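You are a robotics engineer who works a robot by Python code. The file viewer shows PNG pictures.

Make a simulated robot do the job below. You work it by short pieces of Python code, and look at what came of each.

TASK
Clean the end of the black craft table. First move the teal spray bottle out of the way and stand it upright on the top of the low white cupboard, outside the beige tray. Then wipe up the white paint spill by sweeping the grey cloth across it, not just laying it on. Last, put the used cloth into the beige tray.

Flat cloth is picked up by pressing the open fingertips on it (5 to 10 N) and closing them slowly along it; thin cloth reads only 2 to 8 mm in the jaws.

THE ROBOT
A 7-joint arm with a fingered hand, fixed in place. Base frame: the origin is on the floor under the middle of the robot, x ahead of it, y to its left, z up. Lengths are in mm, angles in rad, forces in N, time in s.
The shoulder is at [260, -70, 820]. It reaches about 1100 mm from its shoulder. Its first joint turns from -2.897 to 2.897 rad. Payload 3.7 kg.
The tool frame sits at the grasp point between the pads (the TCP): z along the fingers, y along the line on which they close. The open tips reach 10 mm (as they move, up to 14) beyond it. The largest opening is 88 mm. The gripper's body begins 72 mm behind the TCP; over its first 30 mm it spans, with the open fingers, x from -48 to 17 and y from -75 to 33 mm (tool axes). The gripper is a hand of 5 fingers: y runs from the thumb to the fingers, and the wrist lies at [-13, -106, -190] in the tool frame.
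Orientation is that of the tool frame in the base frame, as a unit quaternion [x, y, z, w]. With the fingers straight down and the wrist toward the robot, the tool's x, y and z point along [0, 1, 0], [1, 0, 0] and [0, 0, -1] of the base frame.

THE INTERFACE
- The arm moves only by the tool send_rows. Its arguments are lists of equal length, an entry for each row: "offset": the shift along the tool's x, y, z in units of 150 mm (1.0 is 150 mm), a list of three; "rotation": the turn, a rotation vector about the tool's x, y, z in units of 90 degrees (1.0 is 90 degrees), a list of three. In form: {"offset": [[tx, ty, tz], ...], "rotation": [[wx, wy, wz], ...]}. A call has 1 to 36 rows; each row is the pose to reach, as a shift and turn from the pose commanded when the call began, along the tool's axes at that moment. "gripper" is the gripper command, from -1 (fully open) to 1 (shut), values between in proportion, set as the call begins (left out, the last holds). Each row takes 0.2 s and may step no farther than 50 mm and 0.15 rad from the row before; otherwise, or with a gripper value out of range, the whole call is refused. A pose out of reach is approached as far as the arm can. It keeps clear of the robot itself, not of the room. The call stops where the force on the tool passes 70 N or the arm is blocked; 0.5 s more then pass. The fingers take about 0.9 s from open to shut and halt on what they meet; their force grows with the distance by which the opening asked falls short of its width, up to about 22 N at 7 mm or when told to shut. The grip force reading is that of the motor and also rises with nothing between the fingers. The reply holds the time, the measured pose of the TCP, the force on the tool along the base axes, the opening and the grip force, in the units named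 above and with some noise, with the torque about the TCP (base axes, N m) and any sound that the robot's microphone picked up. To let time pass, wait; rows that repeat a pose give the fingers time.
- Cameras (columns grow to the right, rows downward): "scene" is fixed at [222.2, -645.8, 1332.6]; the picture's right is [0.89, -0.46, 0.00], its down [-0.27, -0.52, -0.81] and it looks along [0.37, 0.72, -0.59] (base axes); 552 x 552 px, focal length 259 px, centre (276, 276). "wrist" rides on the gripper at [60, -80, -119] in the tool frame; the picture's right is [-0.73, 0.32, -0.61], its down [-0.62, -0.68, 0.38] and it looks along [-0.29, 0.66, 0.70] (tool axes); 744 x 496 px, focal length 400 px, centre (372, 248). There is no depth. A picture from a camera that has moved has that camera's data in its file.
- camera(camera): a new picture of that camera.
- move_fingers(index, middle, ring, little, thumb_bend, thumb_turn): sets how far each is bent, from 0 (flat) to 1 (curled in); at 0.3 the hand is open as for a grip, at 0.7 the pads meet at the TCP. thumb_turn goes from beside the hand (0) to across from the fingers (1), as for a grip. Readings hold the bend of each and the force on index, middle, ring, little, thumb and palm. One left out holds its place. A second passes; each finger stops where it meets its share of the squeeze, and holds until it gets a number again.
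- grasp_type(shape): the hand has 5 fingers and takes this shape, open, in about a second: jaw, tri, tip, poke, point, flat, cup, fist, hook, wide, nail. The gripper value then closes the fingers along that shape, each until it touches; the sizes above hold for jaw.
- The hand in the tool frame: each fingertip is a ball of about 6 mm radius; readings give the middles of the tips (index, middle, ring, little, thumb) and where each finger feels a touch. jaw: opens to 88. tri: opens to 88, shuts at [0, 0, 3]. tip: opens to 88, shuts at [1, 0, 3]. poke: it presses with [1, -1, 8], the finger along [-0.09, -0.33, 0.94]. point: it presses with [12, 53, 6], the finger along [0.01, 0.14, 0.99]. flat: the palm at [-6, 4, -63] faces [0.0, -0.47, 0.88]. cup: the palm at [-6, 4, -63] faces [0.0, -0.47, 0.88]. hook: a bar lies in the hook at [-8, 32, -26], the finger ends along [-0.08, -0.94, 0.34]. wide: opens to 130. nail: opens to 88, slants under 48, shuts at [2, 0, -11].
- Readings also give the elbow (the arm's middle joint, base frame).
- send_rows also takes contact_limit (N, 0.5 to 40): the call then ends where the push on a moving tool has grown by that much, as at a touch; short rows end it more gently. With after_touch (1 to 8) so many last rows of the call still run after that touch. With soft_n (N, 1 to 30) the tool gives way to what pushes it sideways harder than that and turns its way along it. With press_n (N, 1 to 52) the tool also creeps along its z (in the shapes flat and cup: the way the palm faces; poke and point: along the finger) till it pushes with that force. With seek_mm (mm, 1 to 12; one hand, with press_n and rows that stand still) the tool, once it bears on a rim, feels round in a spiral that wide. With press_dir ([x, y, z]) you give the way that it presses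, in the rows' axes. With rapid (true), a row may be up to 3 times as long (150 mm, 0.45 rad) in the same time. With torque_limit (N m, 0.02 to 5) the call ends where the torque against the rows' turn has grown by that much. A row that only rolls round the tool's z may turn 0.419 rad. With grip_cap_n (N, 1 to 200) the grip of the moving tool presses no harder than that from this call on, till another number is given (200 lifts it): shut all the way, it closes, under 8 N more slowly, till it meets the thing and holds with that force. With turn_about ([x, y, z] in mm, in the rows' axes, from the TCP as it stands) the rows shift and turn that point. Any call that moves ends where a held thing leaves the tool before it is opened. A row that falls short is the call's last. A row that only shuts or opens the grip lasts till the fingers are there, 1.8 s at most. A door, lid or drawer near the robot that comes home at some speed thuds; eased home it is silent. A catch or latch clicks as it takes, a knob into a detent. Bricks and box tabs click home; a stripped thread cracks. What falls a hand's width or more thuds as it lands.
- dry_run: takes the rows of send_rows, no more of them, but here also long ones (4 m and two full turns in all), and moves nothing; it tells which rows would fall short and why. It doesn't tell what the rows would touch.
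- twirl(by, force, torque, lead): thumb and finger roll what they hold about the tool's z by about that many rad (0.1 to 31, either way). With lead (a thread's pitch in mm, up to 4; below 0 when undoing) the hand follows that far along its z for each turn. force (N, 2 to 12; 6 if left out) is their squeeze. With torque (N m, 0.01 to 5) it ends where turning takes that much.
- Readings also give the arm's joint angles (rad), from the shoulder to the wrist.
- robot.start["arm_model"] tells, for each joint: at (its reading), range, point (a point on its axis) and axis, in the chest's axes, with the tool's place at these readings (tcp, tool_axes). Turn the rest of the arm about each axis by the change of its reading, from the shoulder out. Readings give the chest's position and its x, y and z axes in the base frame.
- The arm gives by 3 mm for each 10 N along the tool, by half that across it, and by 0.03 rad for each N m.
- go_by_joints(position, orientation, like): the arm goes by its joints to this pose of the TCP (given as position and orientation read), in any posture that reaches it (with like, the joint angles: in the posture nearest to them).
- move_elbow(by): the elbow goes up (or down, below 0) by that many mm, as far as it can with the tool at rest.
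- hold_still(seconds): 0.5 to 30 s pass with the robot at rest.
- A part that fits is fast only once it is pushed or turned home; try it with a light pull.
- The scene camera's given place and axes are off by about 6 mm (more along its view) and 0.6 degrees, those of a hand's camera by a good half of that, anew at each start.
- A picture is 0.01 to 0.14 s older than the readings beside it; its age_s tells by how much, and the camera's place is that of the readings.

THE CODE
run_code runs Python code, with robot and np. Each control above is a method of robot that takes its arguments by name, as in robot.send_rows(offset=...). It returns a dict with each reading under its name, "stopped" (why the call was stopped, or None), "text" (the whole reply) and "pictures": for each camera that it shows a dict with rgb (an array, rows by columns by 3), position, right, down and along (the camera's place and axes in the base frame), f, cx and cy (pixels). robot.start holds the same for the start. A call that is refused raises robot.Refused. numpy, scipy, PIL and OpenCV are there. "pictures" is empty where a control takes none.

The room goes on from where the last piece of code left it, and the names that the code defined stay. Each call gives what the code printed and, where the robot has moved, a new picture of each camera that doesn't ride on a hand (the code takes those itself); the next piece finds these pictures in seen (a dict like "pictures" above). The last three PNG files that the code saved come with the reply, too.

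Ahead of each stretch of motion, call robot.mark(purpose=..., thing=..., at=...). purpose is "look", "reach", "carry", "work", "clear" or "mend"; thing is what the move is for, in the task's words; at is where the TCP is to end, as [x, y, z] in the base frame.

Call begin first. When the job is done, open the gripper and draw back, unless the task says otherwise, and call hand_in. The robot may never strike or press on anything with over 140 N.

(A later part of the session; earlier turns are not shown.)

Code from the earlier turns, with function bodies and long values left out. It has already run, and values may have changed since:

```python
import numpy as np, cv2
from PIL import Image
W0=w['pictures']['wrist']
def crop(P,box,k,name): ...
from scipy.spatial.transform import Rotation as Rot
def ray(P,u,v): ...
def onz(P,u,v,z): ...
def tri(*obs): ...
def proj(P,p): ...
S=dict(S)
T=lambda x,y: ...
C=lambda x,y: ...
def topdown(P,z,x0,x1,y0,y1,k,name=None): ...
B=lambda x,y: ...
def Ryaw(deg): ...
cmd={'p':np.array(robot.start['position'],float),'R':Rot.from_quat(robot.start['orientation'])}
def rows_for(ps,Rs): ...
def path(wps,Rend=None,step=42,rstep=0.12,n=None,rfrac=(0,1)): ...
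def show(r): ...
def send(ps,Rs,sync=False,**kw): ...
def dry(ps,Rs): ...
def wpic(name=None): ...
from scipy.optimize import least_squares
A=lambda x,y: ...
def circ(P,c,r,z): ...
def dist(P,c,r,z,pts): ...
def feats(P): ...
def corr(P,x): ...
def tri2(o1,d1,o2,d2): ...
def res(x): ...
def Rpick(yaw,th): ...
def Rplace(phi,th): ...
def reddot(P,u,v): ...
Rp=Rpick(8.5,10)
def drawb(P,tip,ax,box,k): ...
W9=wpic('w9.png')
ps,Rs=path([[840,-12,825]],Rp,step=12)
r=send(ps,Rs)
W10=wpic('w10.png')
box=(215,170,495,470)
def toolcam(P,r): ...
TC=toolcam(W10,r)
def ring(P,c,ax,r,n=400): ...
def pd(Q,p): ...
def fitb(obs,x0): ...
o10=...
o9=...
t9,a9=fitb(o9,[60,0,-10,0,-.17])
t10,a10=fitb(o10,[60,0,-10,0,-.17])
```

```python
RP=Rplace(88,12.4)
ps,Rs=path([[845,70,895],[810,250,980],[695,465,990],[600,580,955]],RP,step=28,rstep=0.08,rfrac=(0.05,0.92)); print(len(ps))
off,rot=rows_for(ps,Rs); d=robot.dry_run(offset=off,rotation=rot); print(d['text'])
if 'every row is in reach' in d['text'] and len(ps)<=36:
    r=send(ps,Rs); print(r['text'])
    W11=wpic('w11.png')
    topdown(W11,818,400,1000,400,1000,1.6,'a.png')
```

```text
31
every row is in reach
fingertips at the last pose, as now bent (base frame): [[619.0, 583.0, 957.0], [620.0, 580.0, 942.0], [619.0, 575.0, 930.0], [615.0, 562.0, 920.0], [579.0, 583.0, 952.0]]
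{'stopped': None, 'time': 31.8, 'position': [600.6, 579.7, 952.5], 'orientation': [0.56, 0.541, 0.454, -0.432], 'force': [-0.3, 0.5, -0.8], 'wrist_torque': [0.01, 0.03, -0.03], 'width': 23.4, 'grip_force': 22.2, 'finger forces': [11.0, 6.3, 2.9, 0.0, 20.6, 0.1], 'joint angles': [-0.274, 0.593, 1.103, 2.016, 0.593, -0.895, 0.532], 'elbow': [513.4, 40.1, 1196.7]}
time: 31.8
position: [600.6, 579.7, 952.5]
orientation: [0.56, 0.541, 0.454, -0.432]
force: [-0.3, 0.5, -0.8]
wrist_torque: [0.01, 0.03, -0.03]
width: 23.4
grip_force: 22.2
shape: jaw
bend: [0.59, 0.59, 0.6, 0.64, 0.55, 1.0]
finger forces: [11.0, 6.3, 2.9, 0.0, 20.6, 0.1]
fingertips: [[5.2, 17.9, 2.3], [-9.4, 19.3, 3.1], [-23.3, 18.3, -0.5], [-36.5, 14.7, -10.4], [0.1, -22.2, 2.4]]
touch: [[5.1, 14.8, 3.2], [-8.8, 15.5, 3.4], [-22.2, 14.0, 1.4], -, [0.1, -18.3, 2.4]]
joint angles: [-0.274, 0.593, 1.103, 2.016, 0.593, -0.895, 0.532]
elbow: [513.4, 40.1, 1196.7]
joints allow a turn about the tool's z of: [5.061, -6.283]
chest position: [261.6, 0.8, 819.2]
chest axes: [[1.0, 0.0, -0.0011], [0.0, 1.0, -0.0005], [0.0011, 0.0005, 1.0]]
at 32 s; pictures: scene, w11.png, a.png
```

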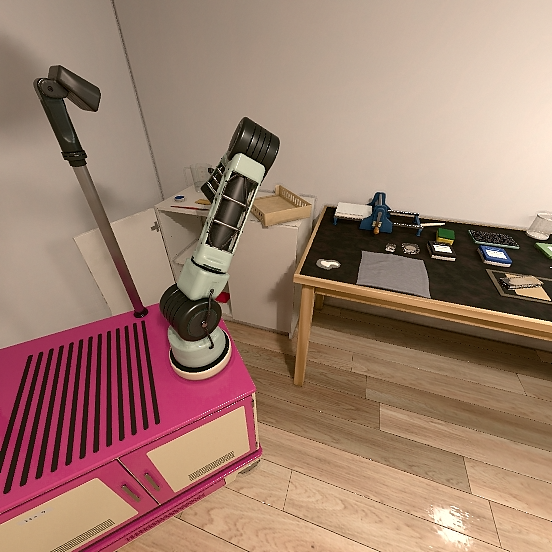

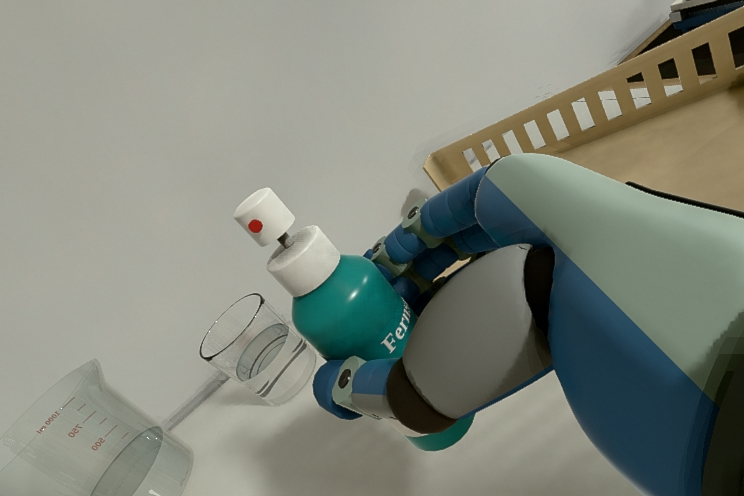

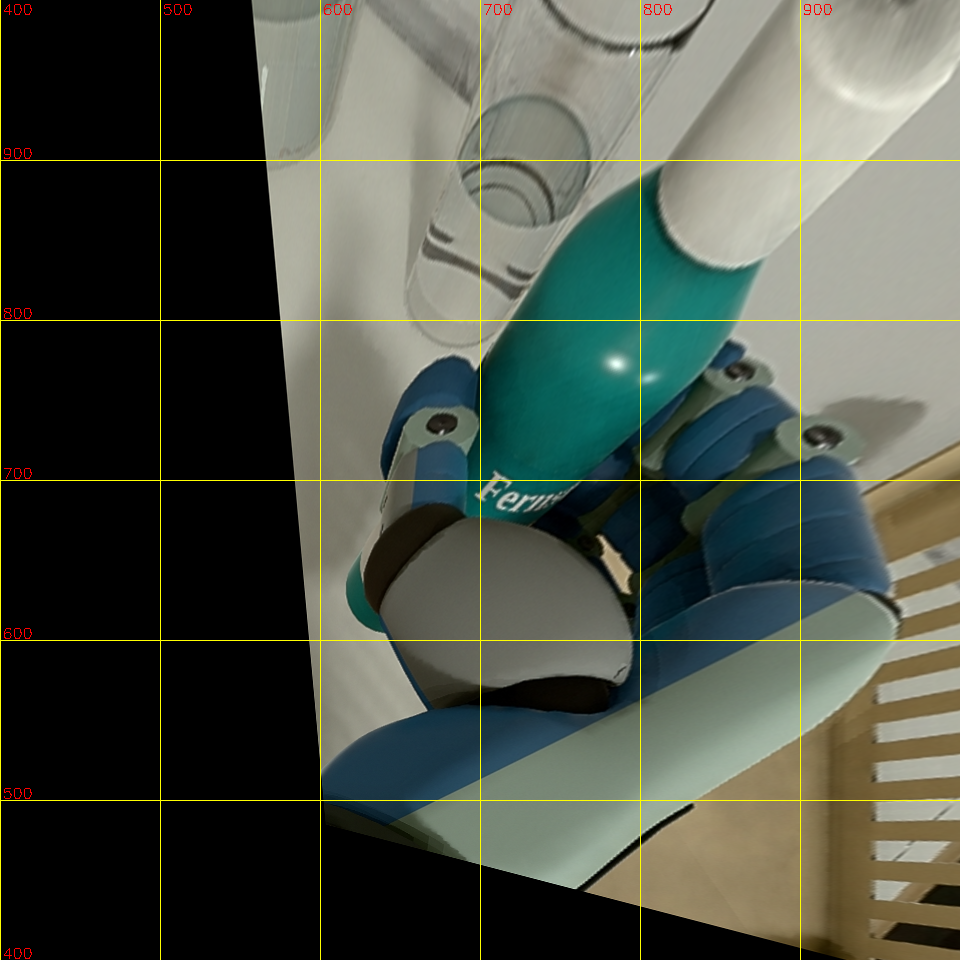

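```python
print('tray far right top',tri((S,*C(778,272)),(W11,430,156)))
print('glass near base',tri((S,*C(484,328)),(W11,283,403)))
for p in [(305,115),(150,81),(0,48),(305,104),(150,68),(0,33)]: print('edge',onz(W0,*p,816).round())
for p in [(230,78),(160,20),(140,2)]: print('tray left top',onz(W0,*p,878).round())
for p in [(430,156),(600,73),(744,5)]: print('tray right top',onz(W11,*p,878).round())
```

```text
tray far right top (array([922.6, 669.7, 879.5]), [4.9, 4.9])
glass near base (array([658. , 788.6, 832.2]), [10.0, 10.0])
edge [792. 272. 816.]
edge [658. 408. 816.]
edge [576. 491. 816.]
edge [810. 282. 816.]
edge [672. 419. 816.]
edge [588. 503. 816.]
tray left top [677. 346. 878.]
tray left top [671. 424. 878.]
tray left top [671. 445. 878.]
tray right top [913. 665. 878.]
tray right top [919. 491. 878.]
tray right top [918. 395. 878.]
at 32 s; pictures: none, as the robot has not moved
```

```python
robot.mark(purpose='carry',thing='teal spray bottle',at=[583,600,875])
ps,Rs=path([[586,597,922],[583,600,897]],RP,step=18); r=send(ps,Rs)
ps=[[583,600,z] for z in np.arange(894,861,-2.5)]
r=send(ps,[RP]*len(ps),contact_limit=2.5); print(r['text'])
W12=wpic('w12.png')
```

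```text
{'stopped': None, 'time': 33.2, 'position': [584.0, 601.1, 894.2], 'orientation': [0.561, 0.541, 0.454, -0.432], 'force': [0.4, 0.8, -0.5], 'wrist_torque': [0.01, 0.03, 0.0], 'width': 23.4, 'grip_force': 22.4, 'finger forces': [11.0, 6.2, 2.9, 0.1, 20.6, 0.0], 'joint angles': [-0.374, 0.716, 1.054, 2.025, 0.525, -1.031, 0.546], 'elbow': [547.1, 81.8, 1161.1]}
{'stopped': None, 'time': 36.5, 'position': [584.1, 599.5, 858.1], 'orientation': [0.56, 0.541, 0.454, -0.432], 'force': [-0.4, -0.8, -1.9], 'wrist_torque': [0.0, -0.02, -0.01], 'width': 23.4, 'grip_force': 22.1, 'finger forces': [10.9, 6.4, 3.1, 0.0, 20.7, 0.0], 'joint angles': [-0.4, 0.777, 1.019, 2.04, 0.466, -1.087, 0.576], 'elbow': [564.2, 98.0, 1138.7]}
time: 36.5
position: [584.1, 599.5, 858.1]
orientation: [0.56, 0.541, 0.454, -0.432]
force: [-0.4, -0.8, -1.9]
wrist_torque: [0.0, -0.02, -0.01]
width: 23.4
grip_force: 22.1
shape: jaw
bend: [0.59, 0.59, 0.6, 0.64, 0.55, 1.0]
finger forces: [10.9, 6.4, 3.1, 0.0, 20.7, 0.0]
fingertips: [[5.2, 17.9, 2.3], [-9.4, 19.3, 3.1], [-23.3, 18.3, -0.5], [-36.5, 14.7, -10.4], [0.1, -22.2, 2.4]]
touch: [[4.9, 15.7, 2.3], [-9.3, 15.3, 3.9], [-23.2, 14.3, 1.3], -, [0.3, -18.8, 2.0]]
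joint angles: [-0.4, 0.777, 1.019, 2.04, 0.466, -1.087, 0.576]
elbow: [564.2, 98.0, 1138.7]
joints allow a turn about the tool's z of: [5.411, -6.283]
chest position: [261.6, 0.9, 819.2]
chest axes: [[1.0, 0.0, -0.0011], [0.0, 1.0, -0.0006], [0.0011, 0.0006, 1.0]]
at 37 s; pictures: scene, w12.png
```

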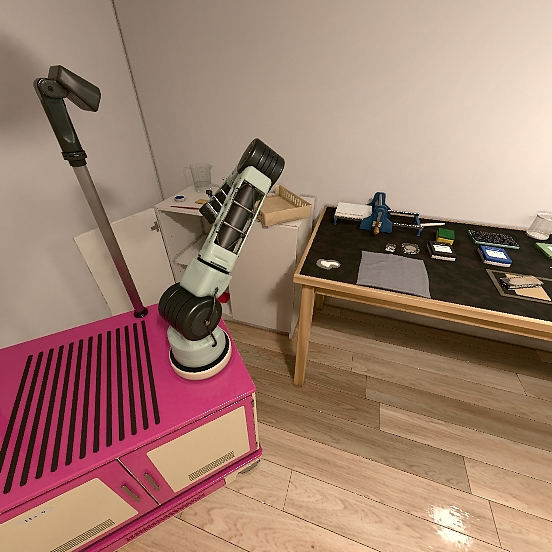

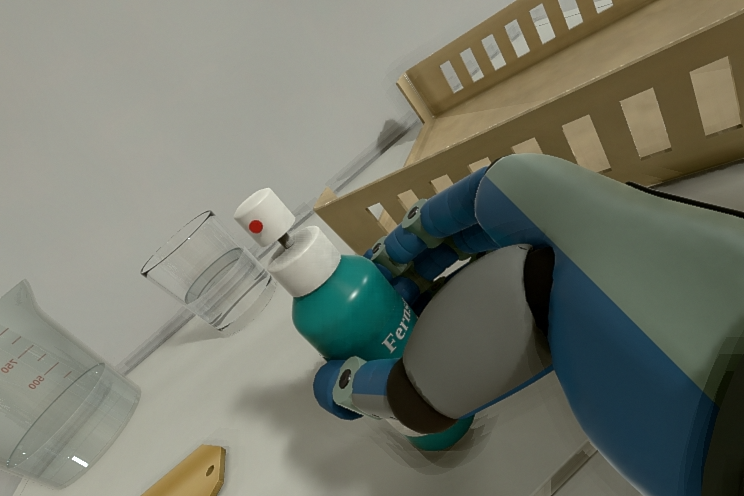

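```python
crop(W12,(330,330,630,496),4,'a.png')
print('tray far right top',tri((W12,404,75),(W11,430,156)), tri((W12,397,83),(W11,423,167)))
print('glass near base',tri((W12,240,330),(W11,283,403)))
print('jug spout',tri((W12,25,279),(W11,96,359)))
print('tray left top', onz(W12,314,209,878),onz(W12,744,22,878),onz(W12,314,209,862),onz(W12,744,22,862))
for z in (790,795,800,815): print(z,'tray left bottom',onz(W12,660,187,z).round(),onz(W12,744,163,z).round(),'edge',onz(W12,590,443,z).round(),onz(W12,530,493,z).round(), 'W0 edge',onz(W0,0,33,z).round(),onz(W0,212,110,z).round())
```

```text
tray far right top (array([948.4, 682.8, 864.1]), [0.9, 0.9]) (array([922.1, 684.3, 865.8]), [0.1, 0.1])
glass near base (array([668.1, 833. , 799.8]), [1.4, 1.4])
jug spout (array([633.5, 944.5, 947.3]), [0.5, 0.5])
tray left top [663.81584341 653.28428953 878.        ] [651.06165822 467.73243496 878.        ] [704.64740289 692.25213643 862.        ] [688.69467595 460.16690141 862.        ]
790 tray left bottom [708. 498. 790.] [707. 465. 790.] edge [574. 541. 790.] [556. 561. 790.] W0 edge [606. 521. 790.] [709. 356. 790.]
795 tray left bottom [701. 498. 795.] [700. 466. 795.] edge [572. 539. 795.] [555. 559. 795.] W0 edge [603. 517. 795.] [704. 355. 795.]
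800 tray left bottom [694. 498. 800.] [693. 467. 800.] edge [570. 538. 800.] [553. 557. 800.] W0 edge [599. 514. 800.] [700. 353. 800.]
815 tray left bottom [674. 498. 815.] [673. 471. 815.] edge [562. 534. 815.] [547. 551. 815.] W0 edge [589. 503. 815.] [685. 349. 815.]
at 37 s; pictures: a.png
```

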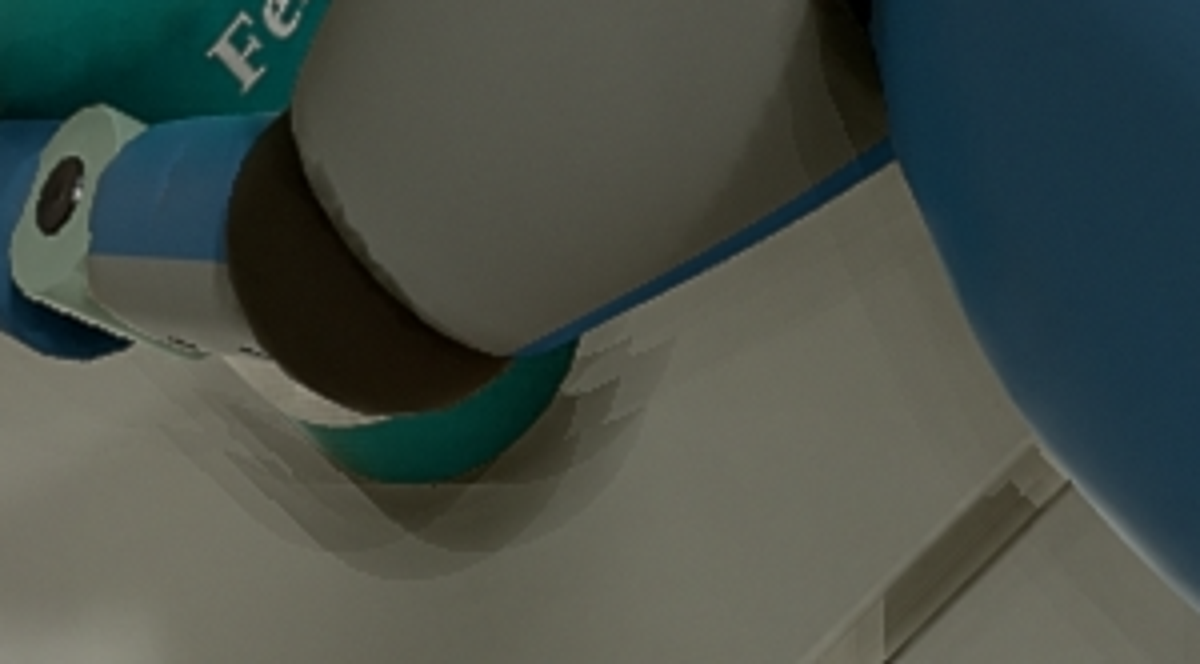

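```python
z0=cmd['p'][2]
ps=[[583,600,z] for z in np.arange(z0-1.2,z0-11,-1.2)]
r=send(ps,[RP]*len(ps),contact_limit=2.5); print(r['text'])
W13=wpic('w13.png')
```

```text
{'stopped': "stopped in row 4: the force on the tool changed by as much as was asked; the commanded pose now lies on the row's line, as far along as the tool got", 'time': 37.8, 'position': [583.7, 600.7, 857.7], 'orientation': [0.56, 0.541, 0.455, -0.432], 'force': [0.2, -0.1, 1.4], 'wrist_torque': [0.0, -0.06, 0.04], 'width': 23.4, 'grip_force': 21.7, 'finger forces': [10.7, 6.6, 3.6, 0.0, 20.9, 0.0], 'joint angles': [-0.401, 0.778, 1.018, 2.042, 0.464, -1.093, 0.578], 'elbow': [562.8, 96.7, 1138.7]}
time: 37.8
position: [583.7, 600.7, 857.7]
orientation: [0.56, 0.541, 0.455, -0.432]
force: [0.2, -0.1, 1.4]
wrist_torque: [0.0, -0.06, 0.04]
width: 23.4
grip_force: 21.7
shape: jaw
bend: [0.59, 0.59, 0.6, 0.64, 0.55, 1.0]
finger forces: [10.7, 6.6, 3.6, 0.0, 20.9, 0.0]
fingertips: [[5.2, 17.9, 2.3], [-9.4, 19.3, 3.1], [-23.3, 18.3, -0.5], [-36.5, 14.7, -10.4], [0.1, -22.2, 2.4]]
touch: [[5.5, 14.7, 2.4], [-8.2, 15.2, 1.9], [-23.6, 14.6, 0.7], -, [-0.2, -19.2, 1.9]]
joint angles: [-0.401, 0.778, 1.018, 2.042, 0.464, -1.093, 0.578]
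elbow: [562.8, 96.7, 1138.7]
joints allow a turn about the tool's z of: [5.411, -6.283]
chest position: [261.6, 0.8, 819.2]
chest axes: [[1.0, 0.0, -0.0011], [0.0, 1.0, -0.0005], [0.0011, 0.0005, 1.0]]
stopped in row 4: the force on the tool changed by as much as was asked; the commanded pose now lies on the row's line, as far along as the tool got
at 38 s; pictures: scene, w13.png
```

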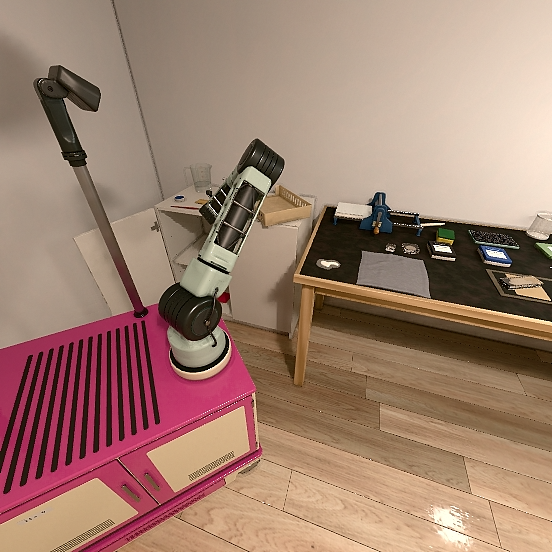

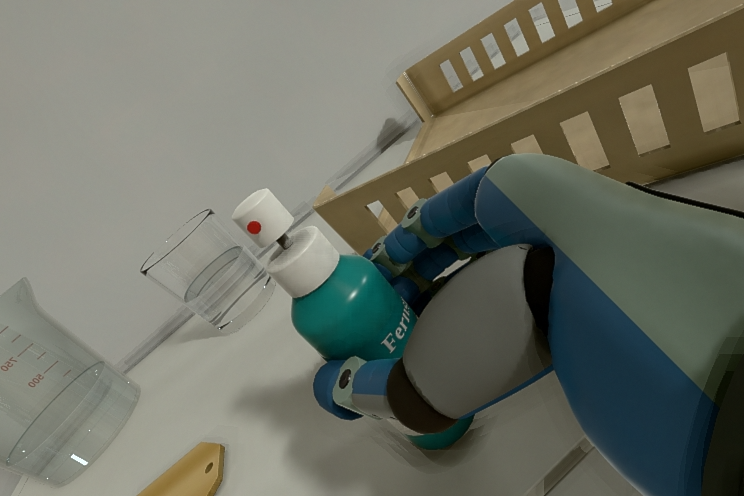

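```python
robot.mark(purpose='clear',thing='teal spray bottle',at=[575,520,895])
r=send([cmd['p']],[cmd['R']],gripper=-0.7); print(r['fingertips'])
W14=wpic('w14.png')
```

```text
{'stopped': None, 'time': 39.2, 'position': [584.2, 601.1, 857.8], 'orientation': [0.56, 0.541, 0.454, -0.432], 'force': [-0.5, 0.4, 0.2], 'wrist_torque': [-0.02, 0.0, 0.0], 'width': 77.1, 'grip_force': 0.2, 'finger forces': [0.0, 0.1, 0.0, 0.1, 0.1, 0.1], 'joint angles': [-0.401, 0.778, 1.018, 2.04, 0.464, -1.089, 0.578], 'elbow': [562.8, 96.7, 1138.7]}
[[4.6, 44.1, 3.7], [-8.4, 43.0, 3.3], [-22.4, 42.5, -0.1], [-34.8, 41.4, -13.1], [0.1, -43.9, 3.9]]
at 39 s; pictures: scene, w14.png
```

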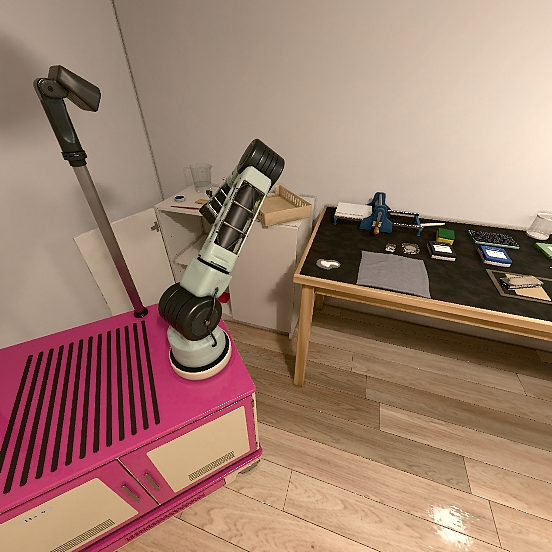

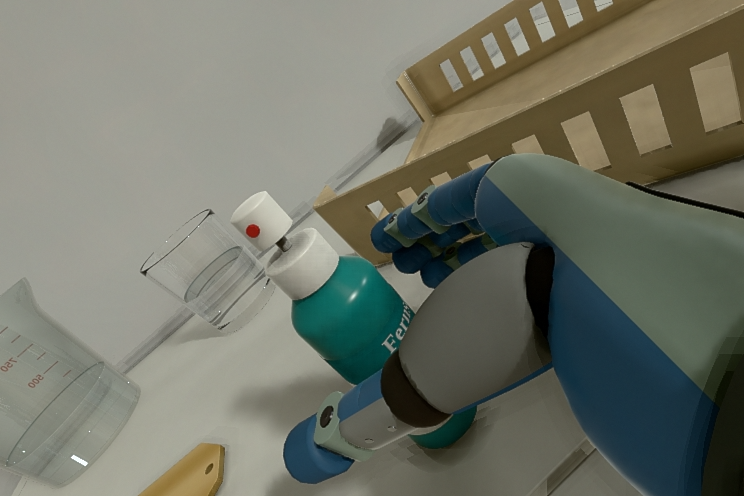

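```python
ps,Rs=path([[581,525,882]],RP,step=22); r=send(ps,Rs)
W15=wpic('w15.png')
robot.mark(purpose='reach',thing='grey cloth',at=[983,-135,775])
RC=Ryaw(45)
ps,Rs=path([[600,400,955],[760,140,955],[945,-90,860],[983,-135,805]],RC,step=45,rstep=0.12,rfrac=(0.08,0.88)); print(len(ps))
off,rot=rows_for(ps,Rs); d=robot.dry_run(offset=off,rotation=rot); print(d['text'])
if 'every row is in reach' in d['text'] and len(ps)<=36:
    r=send(ps,Rs,gripper=-1); print(r['fingertips'])
    W16=wpic('w16.png')
    topdown(W10,766,720,900,-60,100,5,'a.png')
```

```text
{'stopped': None, 'time': 40.6, 'position': [583.7, 523.0, 881.2], 'orientation': [0.562, 0.541, 0.449, -0.436], 'force': [-0.2, 0.3, -0.8], 'wrist_torque': [0.0, -0.01, -0.01], 'width': 76.1, 'grip_force': 0.1, 'finger forces': [0.0, 0.0, 0.0, 0.0, 0.1, 0.0], 'joint angles': [-0.225, 0.637, 1.091, 2.22, 0.44, -1.052, 0.679], 'elbow': [536.6, 30.7, 1180.9]}
23
every row is in reach
fingertips at the last pose, as now bent (base frame): [[1015.0, -100.0, 802.0], [1024.0, -110.0, 803.0], [1034.0, -120.0, 806.0], [1042.0, -130.0, 819.0], [956.0, -166.0, 803.0]]
{'stopped': None, 'time': 46.5, 'position': [987.5, -131.9, 806.5], 'orientation': [0.382, 0.924, -0.003, -0.001], 'force': [0.1, 1.1, -0.5], 'wrist_torque': [0.03, 0.01, 0.02], 'width': 86.1, 'grip_force': 0.0, 'finger forces': [0.0, 0.0, 0.0, 0.1, 0.1, 0.0], 'joint angles': [0.934, 1.079, 1.386, 1.508, -0.829, 0.831, -0.4], 'elbow': [539.6, -381.8, 1036.1]}
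[[4.8, 49.5, 1.8], [-9.1, 49.9, 3.2], [-22.8, 49.7, -0.5], [-36.2, 48.7, -16.6], [-0.3, -50.5, 0.7]]
at 46 s; pictures: scene, w15.png, w16.png, a.png
```

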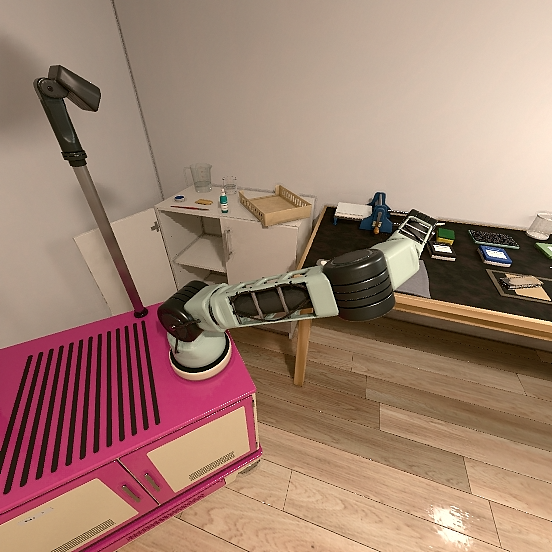

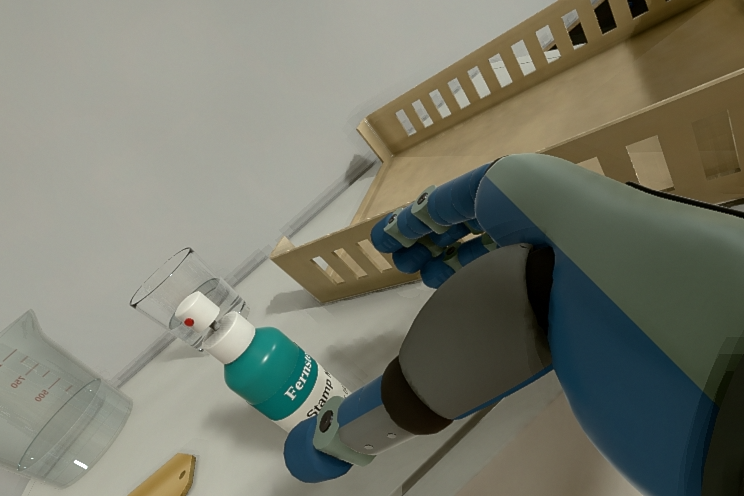

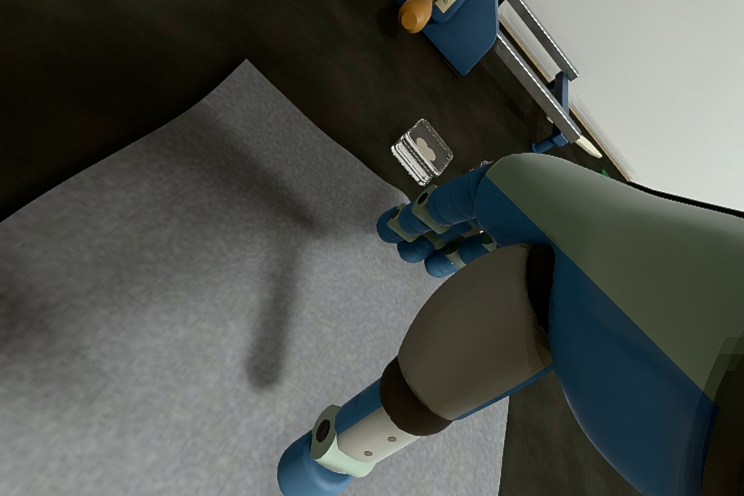

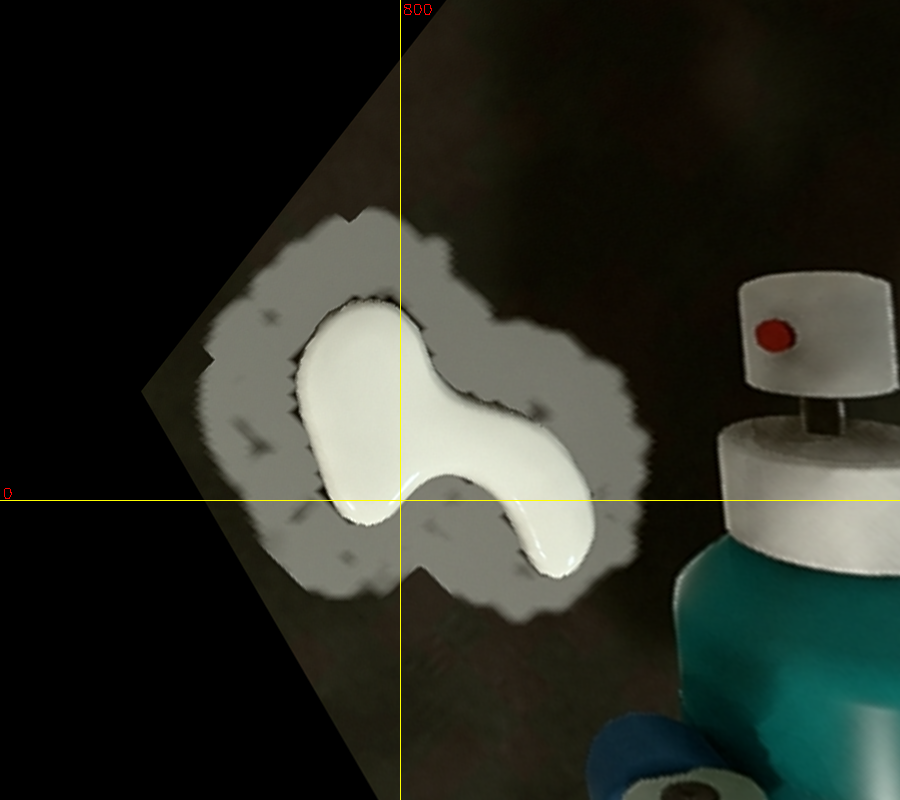

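```python
ps=[[983,-135,z] for z in np.arange(800,764,-4.)]
r=send(ps,[RC]*len(ps),contact_limit=4)
zc=r['position'][2]
def stay(n,**kw):
    r=robot.send_rows(offset=[[0,0,0]]*n,rotation=[[0,0,0]]*n,**kw); show(r); return r
if r['stopped']:
    robot.mark(purpose='work',thing='grey cloth',at=[983,-135,zc])
    r=stay(3,press_n=7)
    for g in (-0.6,-0.2,0.2,0.6,1.0):
        r=stay(2,press_n=7,gripper=g)
    print(r['text'])
W17=wpic('w17.png')
```

```text
{'stopped': "stopped in row 9: the force on the tool changed by as much as was asked; the commanded pose now lies on the row's line, as far along as the tool got", 'time': 49.1, 'position': [986.3, -133.6, 772.6], 'orientation': [0.382, 0.924, -0.001, 0.001], 'force': [0.0, 0.4, 2.3], 'wrist_torque': [0.07, -0.09, 0.03], 'width': 86.1, 'grip_force': 0.0, 'finger forces': [0.1, 0.1, 0.1, 0.1, 0.0, 0.1], 'joint angles': [0.932, 1.103, 1.344, 1.539, -0.85, 0.773, -0.4], 'elbow': [542.1, -382.1, 1022.9]}
{'stopped': None, 'time': 50.0, 'position': [986.2, -134.2, 771.7], 'orientation': [0.381, 0.924, 0.002, 0.001], 'force': [-1.6, 0.1, 8.1], 'wrist_torque': [0.24, -0.31, 0.07], 'width': 86.1, 'grip_force': 0.0, 'finger forces': [0.0, 0.0, 0.0, 0.1, 0.0, 0.0], 'joint angles': [0.934, 1.105, 1.344, 1.543, -0.85, 0.766, -0.401], 'elbow': [543.0, -381.5, 1018.4]}
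{'stopped': None, 'time': 50.9, 'position': [988.2, -133.7, 770.7], 'orientation': [0.382, 0.924, 0.001, 0.001], 'force': [0.0, 0.5, 10.7], 'wrist_torque': [0.04, -0.04, -0.01], 'width': 72.6, 'grip_force': 15.3, 'finger forces': [0.0, 0.0, 0.1, 0.1, 0.1, 0.0], 'joint angles': [0.93, 1.105, 1.342, 1.539, -0.85, 0.766, -0.401], 'elbow': [547.0, -384.3, 1019.5]}
{'stopped': None, 'time': 51.9, 'position': [988.1, -133.3, 771.6], 'orientation': [0.382, 0.924, 0.0, 0.001], 'force': [2.8, 2.9, 6.7], 'wrist_torque': [0.08, -0.09, 0.01], 'width': 30.1, 'grip_force': 1.9, 'finger forces': [0.0, 0.1, 0.0, 0.1, 0.1, 0.1], 'joint angles': [0.93, 1.103, 1.342, 1.541, -0.848, 0.768, -0.4], 'elbow': [548.6, -384.4, 1023.5]}
{'stopped': None, 'time': 53.3, 'position': [988.0, -133.8, 771.7], 'orientation': [0.382, 0.924, -0.002, 0.001], 'force': [-0.4, 0.4, 8.2], 'wrist_torque': [0.06, -0.03, 0.03], 'width': 34.2, 'grip_force': 0.1, 'finger forces': [0.0, 0.0, 0.0, 0.0, 0.0, 0.0], 'joint angles': [0.93, 1.103, 1.342, 1.539, -0.848, 0.77, -0.401], 'elbow': [548.6, -384.4, 1023.5]}
{'stopped': None, 'time': 54.2, 'position': [988.5, -133.5, 771.7], 'orientation': [0.382, 0.924, -0.002, 0.001], 'force': [1.1, 1.5, 4.8], 'wrist_torque': [0.07, -0.04, 0.02], 'width': 20.3, 'grip_force': 14.8, 'finger forces': [0.0, 0.0, 0.0, 0.1, 0.0, 0.0], 'joint angles': [0.929, 1.101, 1.34, 1.538, -0.848, 0.77, -0.4], 'elbow': [544.2, -381.7, 1023.1]}
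{'stopped': None, 'time': 55.5, 'position': [988.4, -133.8, 771.1], 'orientation': [0.382, 0.924, -0.001, 0.001], 'force': [1.6, -0.2, 9.0], 'wrist_torque': [0.06, -0.07, 0.01], 'width': 10.5, 'grip_force': 22.0, 'finger forces': [0.0, 0.0, 0.0, 0.1, 0.0, 0.0], 'joint angles': [0.929, 1.103, 1.34, 1.538, -0.848, 0.768, -0.401], 'elbow': [543.1, -381.0, 1022.3]}
time: 55.5
position: [988.4, -133.8, 771.1]
orientation: [0.382, 0.924, -0.001, 0.001]
force: [1.6, -0.2, 9.0]
mean force: [0.44, 1.51, 7.63]
wrist_torque: [0.06, -0.07, 0.01]
width: 10.5
grip_force: 22.0
shape: jaw
bend: [0.66, 0.65, 0.69, 0.7, 0.65, 1.0]
finger forces: [0.0, 0.0, 0.0, 0.1, 0.0, 0.0]
fingertips: [[5.6, 10.7, 2.8], [-9.3, 10.7, 3.2], [-23.1, 7.1, 1.2], [-35.9, 8.2, -10.4], [1.0, -6.7, 0.3]]
joint angles: [0.929, 1.103, 1.34, 1.538, -0.848, 0.768, -0.401]
elbow: [543.1, -381.0, 1022.3]
joints allow a turn about the tool's z of: [3.84, -2.269]
chest position: [261.1, -1.4, 818.1]
chest axes: [[1.0, 0.0, -0.0011], [0.0, 1.0, 0.001], [0.0011, -0.001, 1.0]]
at 55 s; pictures: scene, w17.png
```

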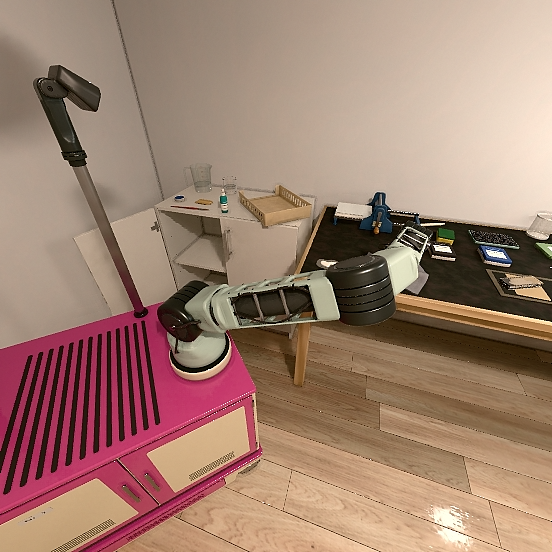

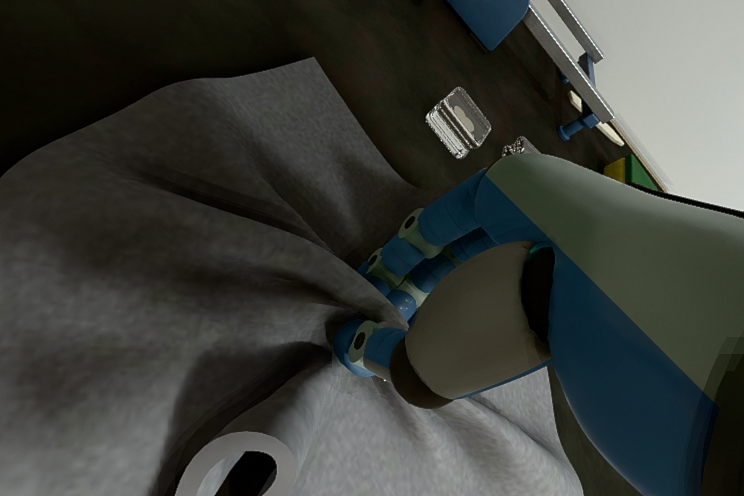

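```python
def UV(u,v,z): return [(v-u)/2**.5,(v+u)/2**.5,z]
def uv(p): return np.array([(p[1]-p[0])/2**.5,(p[1]+p[0])/2**.5]).round(1)
cmd['p']=np.array(r['position'],float); cmd['R']=RC
robot.mark(purpose='carry',thing='grey cloth',at=UV(-560,585,780))
ps,Rs=path([UV(-785,603,830),UV(-700,595,925),UV(-575,585,935)],RC,step=28); print(len(ps))
r=send(ps,Rs); print(r['text'])
W18=wpic('w18.png')
S3=robot.camera(camera="scene")['pictures']['scene']; crop(S3,(260,170,440,320),6,'a.png')
```

```text
14
{'stopped': None, 'time': 58.7, 'position': [818.5, 7.1, 930.9], 'orientation': [0.382, 0.924, -0.002, 0.0], 'force': [0.2, -0.3, -0.4], 'wrist_torque': [0.02, 0.0, -0.01], 'width': 4.0, 'grip_force': 22.1, 'finger forces': [0.1, 0.0, 0.0, 0.0, 0.1, 0.0], 'joint angles': [1.136, 0.702, 1.648, 1.911, -0.656, 0.723, -0.106], 'elbow': [424.7, -324.4, 1179.1]}
time: 58.7
position: [818.5, 7.1, 930.9]
orientation: [0.382, 0.924, -0.002, 0.0]
force: [0.2, -0.3, -0.4]
wrist_torque: [0.02, 0.0, -0.01]
width: 4.0
grip_force: 22.1
shape: jaw
bend: [0.64, 0.66, 0.71, 0.71, 0.67, 1.0]
finger forces: [0.1, 0.0, 0.0, 0.0, 0.1, 0.0]
fingertips: [[6.6, 10.7, 2.9], [-9.5, 10.6, 3.3], [-23.6, 1.5, 0.9], [-35.9, 3.8, -8.9], [3.6, -7.3, 1.1]]
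joint angles: [1.136, 0.702, 1.648, 1.911, -0.656, 0.723, -0.106]
elbow: [424.7, -324.4, 1179.1]
joints allow a turn about the tool's z of: [4.014, -2.793]
chest position: [261.1, -1.2, 818.1]
chest axes: [[1.0, 0.0, -0.0011], [0.0, 1.0, 0.0007], [0.0011, -0.0007, 1.0]]
at 59 s; pictures: scene, w18.png, a.png
```

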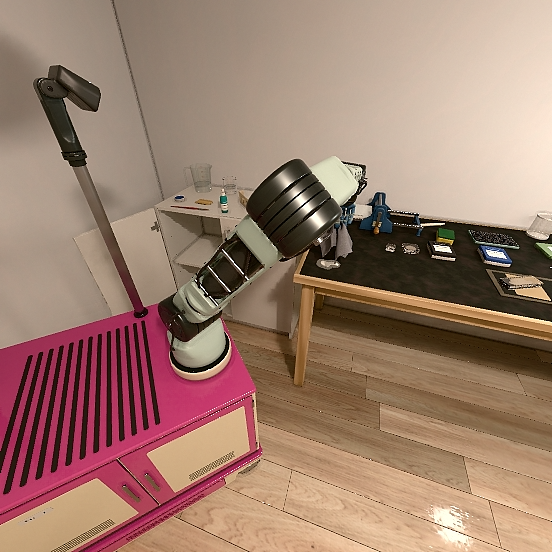

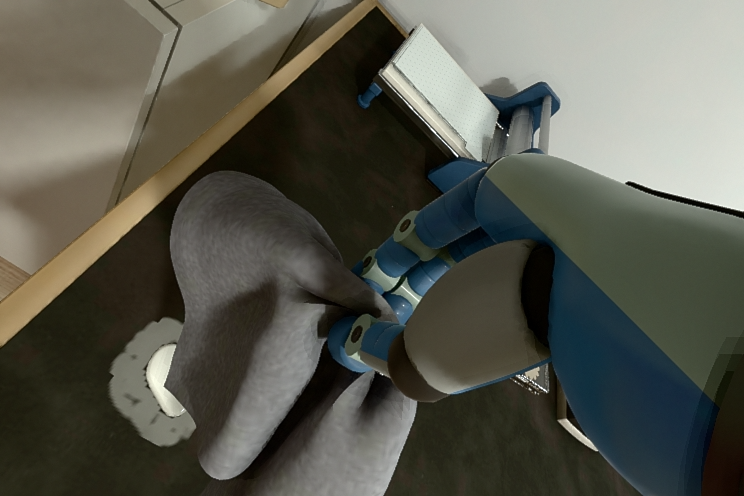

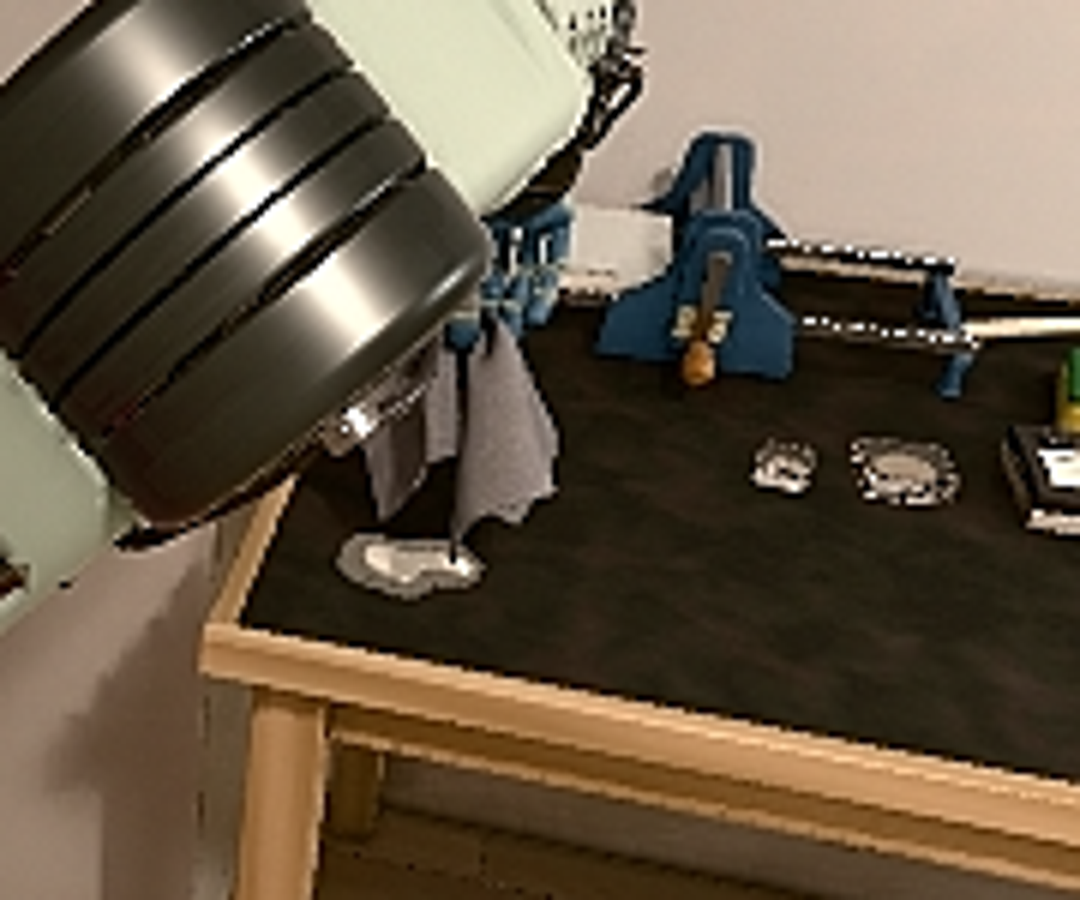

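```python
ps,Rs=path([UV(-558,578,860),UV(-545,572,797)],RC,step=24); print(len(ps))
r=send(ps,Rs)
ps=[UV(-545,572,z) for z in np.arange(793,766,-3.)]
r=send(ps,[RC]*len(ps),contact_limit=4)
W19=wpic('w19.png')
```

```text
8
{'stopped': None, 'time': 63.2, 'position': [787.3, 18.4, 794.7], 'orientation': [0.382, 0.924, -0.002, 0.0], 'force': [0.2, -0.2, 0.6], 'wrist_torque': [0.03, -0.03, -0.01], 'width': 4.0, 'grip_force': 21.7, 'finger forces': [0.1, 0.0, 0.0, 0.1, 0.1, 0.1], 'joint angles': [1.044, 0.663, 1.384, 2.162, -0.812, 0.367, 0.017], 'elbow': [446.4, -302.5, 1182.6]}
{'stopped': "stopped in row 5: the force on the tool changed by as much as was asked; the commanded pose now lies on the row's line, as far along as the tool got", 'time': 64.8, 'position': [787.2, 19.2, 785.3], 'orientation': [0.382, 0.924, -0.002, 0.0], 'force': [0.5, 0.2, 3.6], 'wrist_torque': [0.02, -0.04, 0.02], 'width': 4.1, 'grip_force': 21.9, 'finger forces': [0.1, 0.0, 0.0, 0.1, 0.0, 0.0], 'joint angles': [1.028, 0.674, 1.363, 2.168, -0.855, 0.353, 0.051], 'elbow': [450.3, -303.9, 1178.3]}
at 65 s; pictures: scene, w19.png
```

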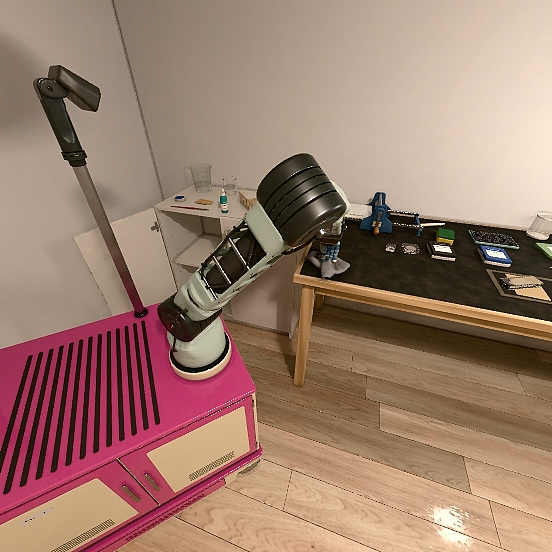

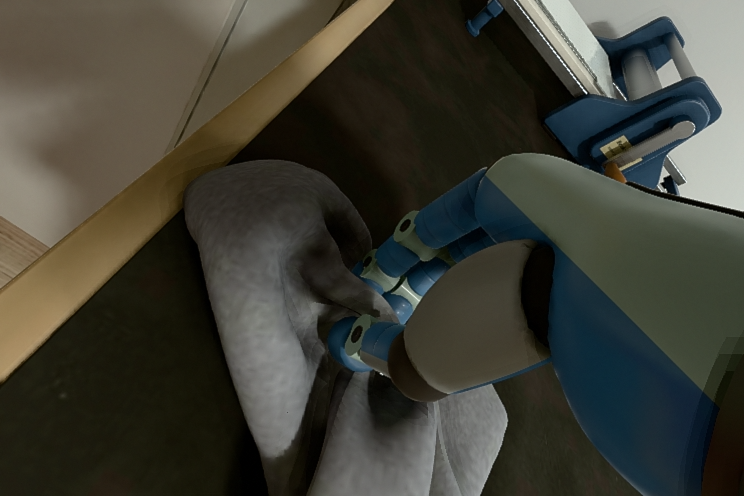

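```python
def poly(pts,step):
    P=np.array([cmd['p']]+pts,float); out=[]
    for a,b in zip(P[:-1],P[1:]):
        n=max(1,int(np.ceil(np.linalg.norm(b-a)/step))); out+=[a+(b-a)*(i+1)/n for i in range(n)]
    return out
cmd['p']=np.array(r['position'],float); cmd['R']=RC; z=cmd['p'][2]
pts=[UV(u,v,z) for u,v in [(-505,550),(-622,546),(-622,567),(-502,569),(-502,589),(-622,590),(-622,611),(-508,611)]]
ps=poly(pts,21); print(len(ps))
robot.mark(purpose='work',thing='white paint spill',at=pts[-1])
r=send(ps,[RC]*len(ps),press_n=6,sync=True); print(r['text'])
W20=wpic('w20.png')
S3=robot.camera(camera="scene")['pictures']['scene']; crop(S3,(280,210,400,310),9,'a.png')
```

```text
32
{'stopped': None, 'time': 72.2, 'position': [792.6, 72.6, 780.3], 'orientation': [0.383, 0.924, -0.002, 0.0], 'force': [2.7, -1.7, 6.1], 'wrist_torque': [0.01, -0.05, -0.06], 'width': 4.3, 'grip_force': 22.5, 'finger forces': [0.1, 0.0, 0.0, 0.0, 0.0, 0.1], 'joint angles': [0.833, 0.578, 1.216, 2.155, -0.791, 0.262, 0.098], 'elbow': [469.6, -241.4, 1203.5]}
time: 72.2
position: [792.6, 72.6, 780.3]
orientation: [0.383, 0.924, -0.002, 0.0]
force: [2.7, -1.7, 6.1]
wrist_torque: [0.01, -0.05, -0.06]
width: 4.3
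grip_force: 22.5
shape: jaw
bend: [0.64, 0.66, 0.71, 0.71, 0.67, 1.0]
finger forces: [0.1, 0.0, 0.0, 0.0, 0.0, 0.1]
fingertips: [[8.2, 9.5, 4.0], [-9.5, 10.6, 3.3], [-22.5, 2.1, 0.8], [-35.9, 3.8, -8.9], [3.7, -7.1, 1.5]]
joint angles: [0.833, 0.578, 1.216, 2.155, -0.791, 0.262, 0.098]
elbow: [469.6, -241.4, 1203.5]
joints allow a turn about the tool's z of: [0.349, -3.316]
chest position: [261.0, -1.1, 818.1]
chest axes: [[1.0, -0.0002, -0.001], [0.0002, 1.0, 0.0006], [0.001, -0.0006, 1.0]]
at 72 s; pictures: scene, w20.png, a.png
```

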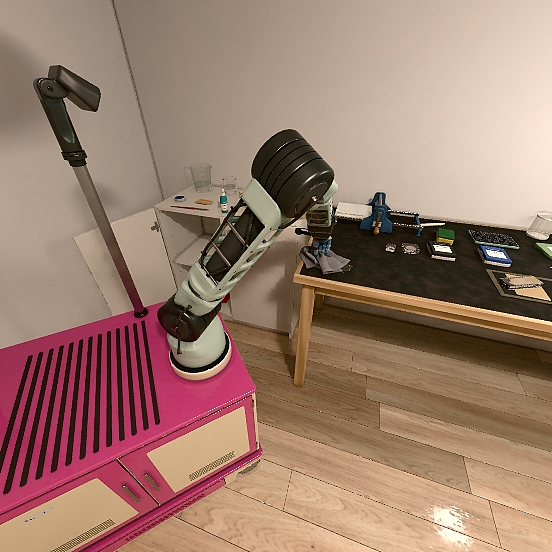

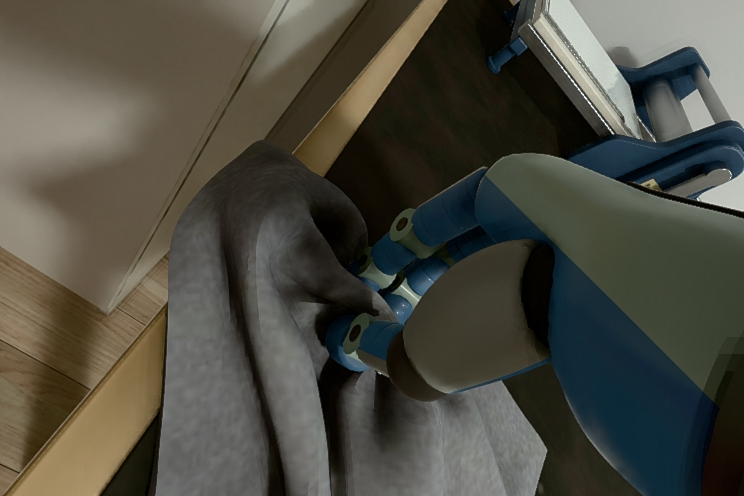

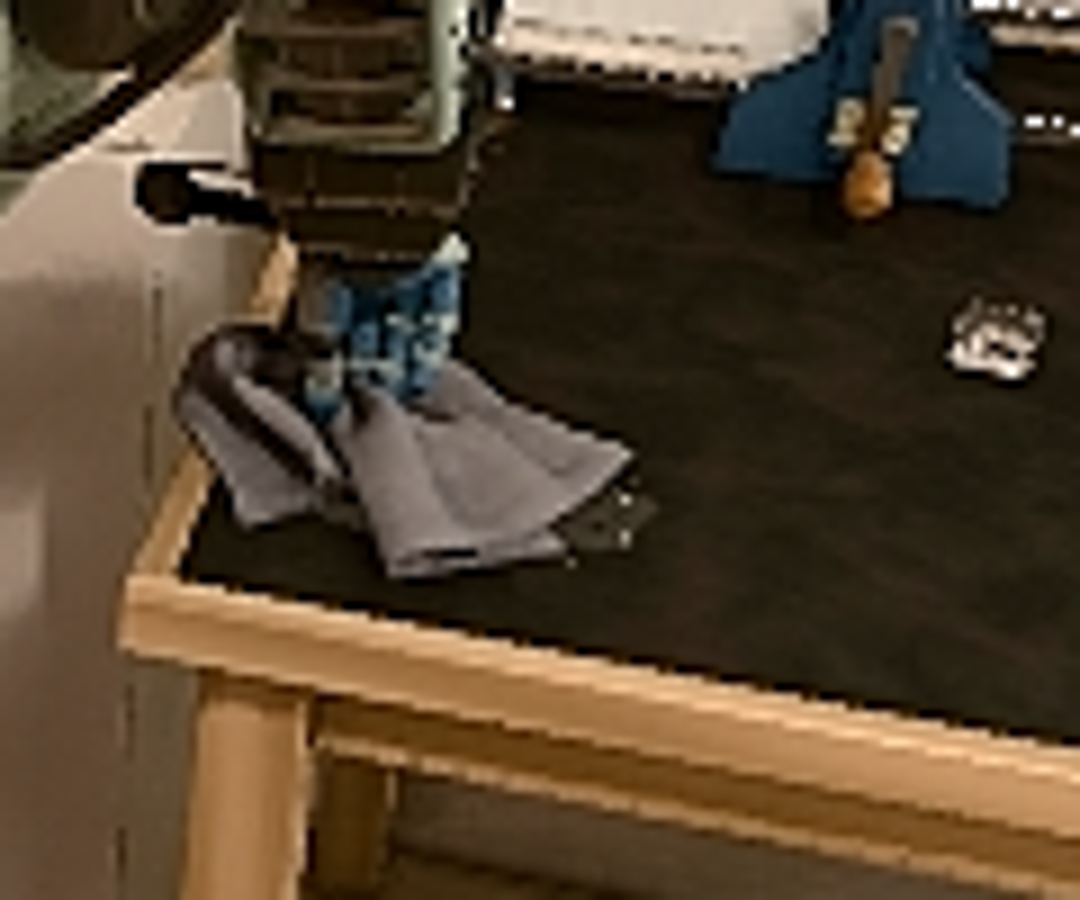

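```python
imgs=[robot.camera(camera="scene")['pictures']['scene']['rgb'].astype(float) for i in range(8)]
S4=dict(S3); S4['rgb']=np.mean(imgs,0).round().astype(np.uint8)
G=dict(S4); G['rgb']=(255*(S4['rgb']/255.)**0.55).astype(np.uint8); crop(G,(290,240,380,295),12,'a.png')
for p in [(572,562),(625,540),(627,497),(655,510),(560,530)]:
    q=onz(S4,280+p[0]/9,210+p[1]/9,763); print(q.round(),uv(q))
print('scene spill centre',uv(onz(S,*T(290,503),763)),'wrist: about (-560,578)')
```

```text
[820. -48. 763.] [-613.7  546.3]
[851. -45. 763.] [-633.7  569.8]
[874. -19. 763.] [-631.7  604.1]
[878. -33. 763.] [-644.2  597.4]
[831. -26. 763.] [-606.3  569. ]
scene spill centre [-549.6  588.4] wrist: about (-560,578)
at 72 s; pictures: a.png
```

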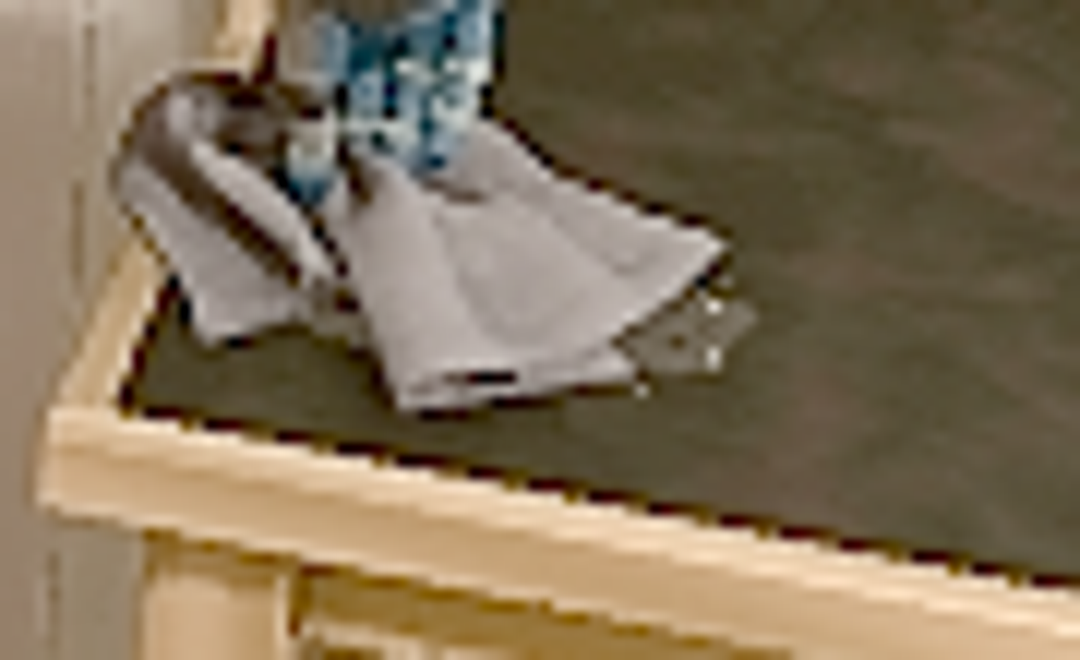

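```python
z=cmd['p'][2]
pts=[UV(u,v,z) for u,v in [(-680,604),(-680,582),(-502,580),(-502,558),(-680,556),(-680,534),(-505,533)]]
ps=poly(pts,24); print(len(ps))
robot.mark(purpose='work',thing='white paint spill',at=pts[-1])
r=send(ps,[RC]*len(ps),press_n=7,sync=True)
W21=wpic('w21.png')
def slook(name,box=(285,230,385,300),k=11):
    imgs=[robot.camera(camera="scene")['pictures']['scene']['rgb'].astype(float) for i in range(6)]
    Q=dict(S3); Q['rgb']=np.mean(imgs,0).round().astype(np.uint8)
    G=dict(Q); G['rgb']=(255*(Q['rgb']/255.)**0.6).astype(np.uint8); crop(G,box,k,name); return Q
S5=slook('a.png')
```

```text
35
{'stopped': None, 'time': 79.7, 'position': [733.9, 18.7, 777.8], 'orientation': [0.384, 0.923, -0.001, 0.001], 'force': [2.5, -3.3, 7.4], 'wrist_torque': [0.05, -0.03, -0.04], 'width': 4.3, 'grip_force': 22.4, 'finger forces': [0.0, 0.0, 0.0, 0.0, 0.0, 0.1], 'joint angles': [1.108, 0.534, 1.368, 2.313, -0.653, 0.211, -0.094], 'elbow': [406.3, -271.1, 1216.8]}
at 80 s; pictures: scene, w21.png, a.png
```

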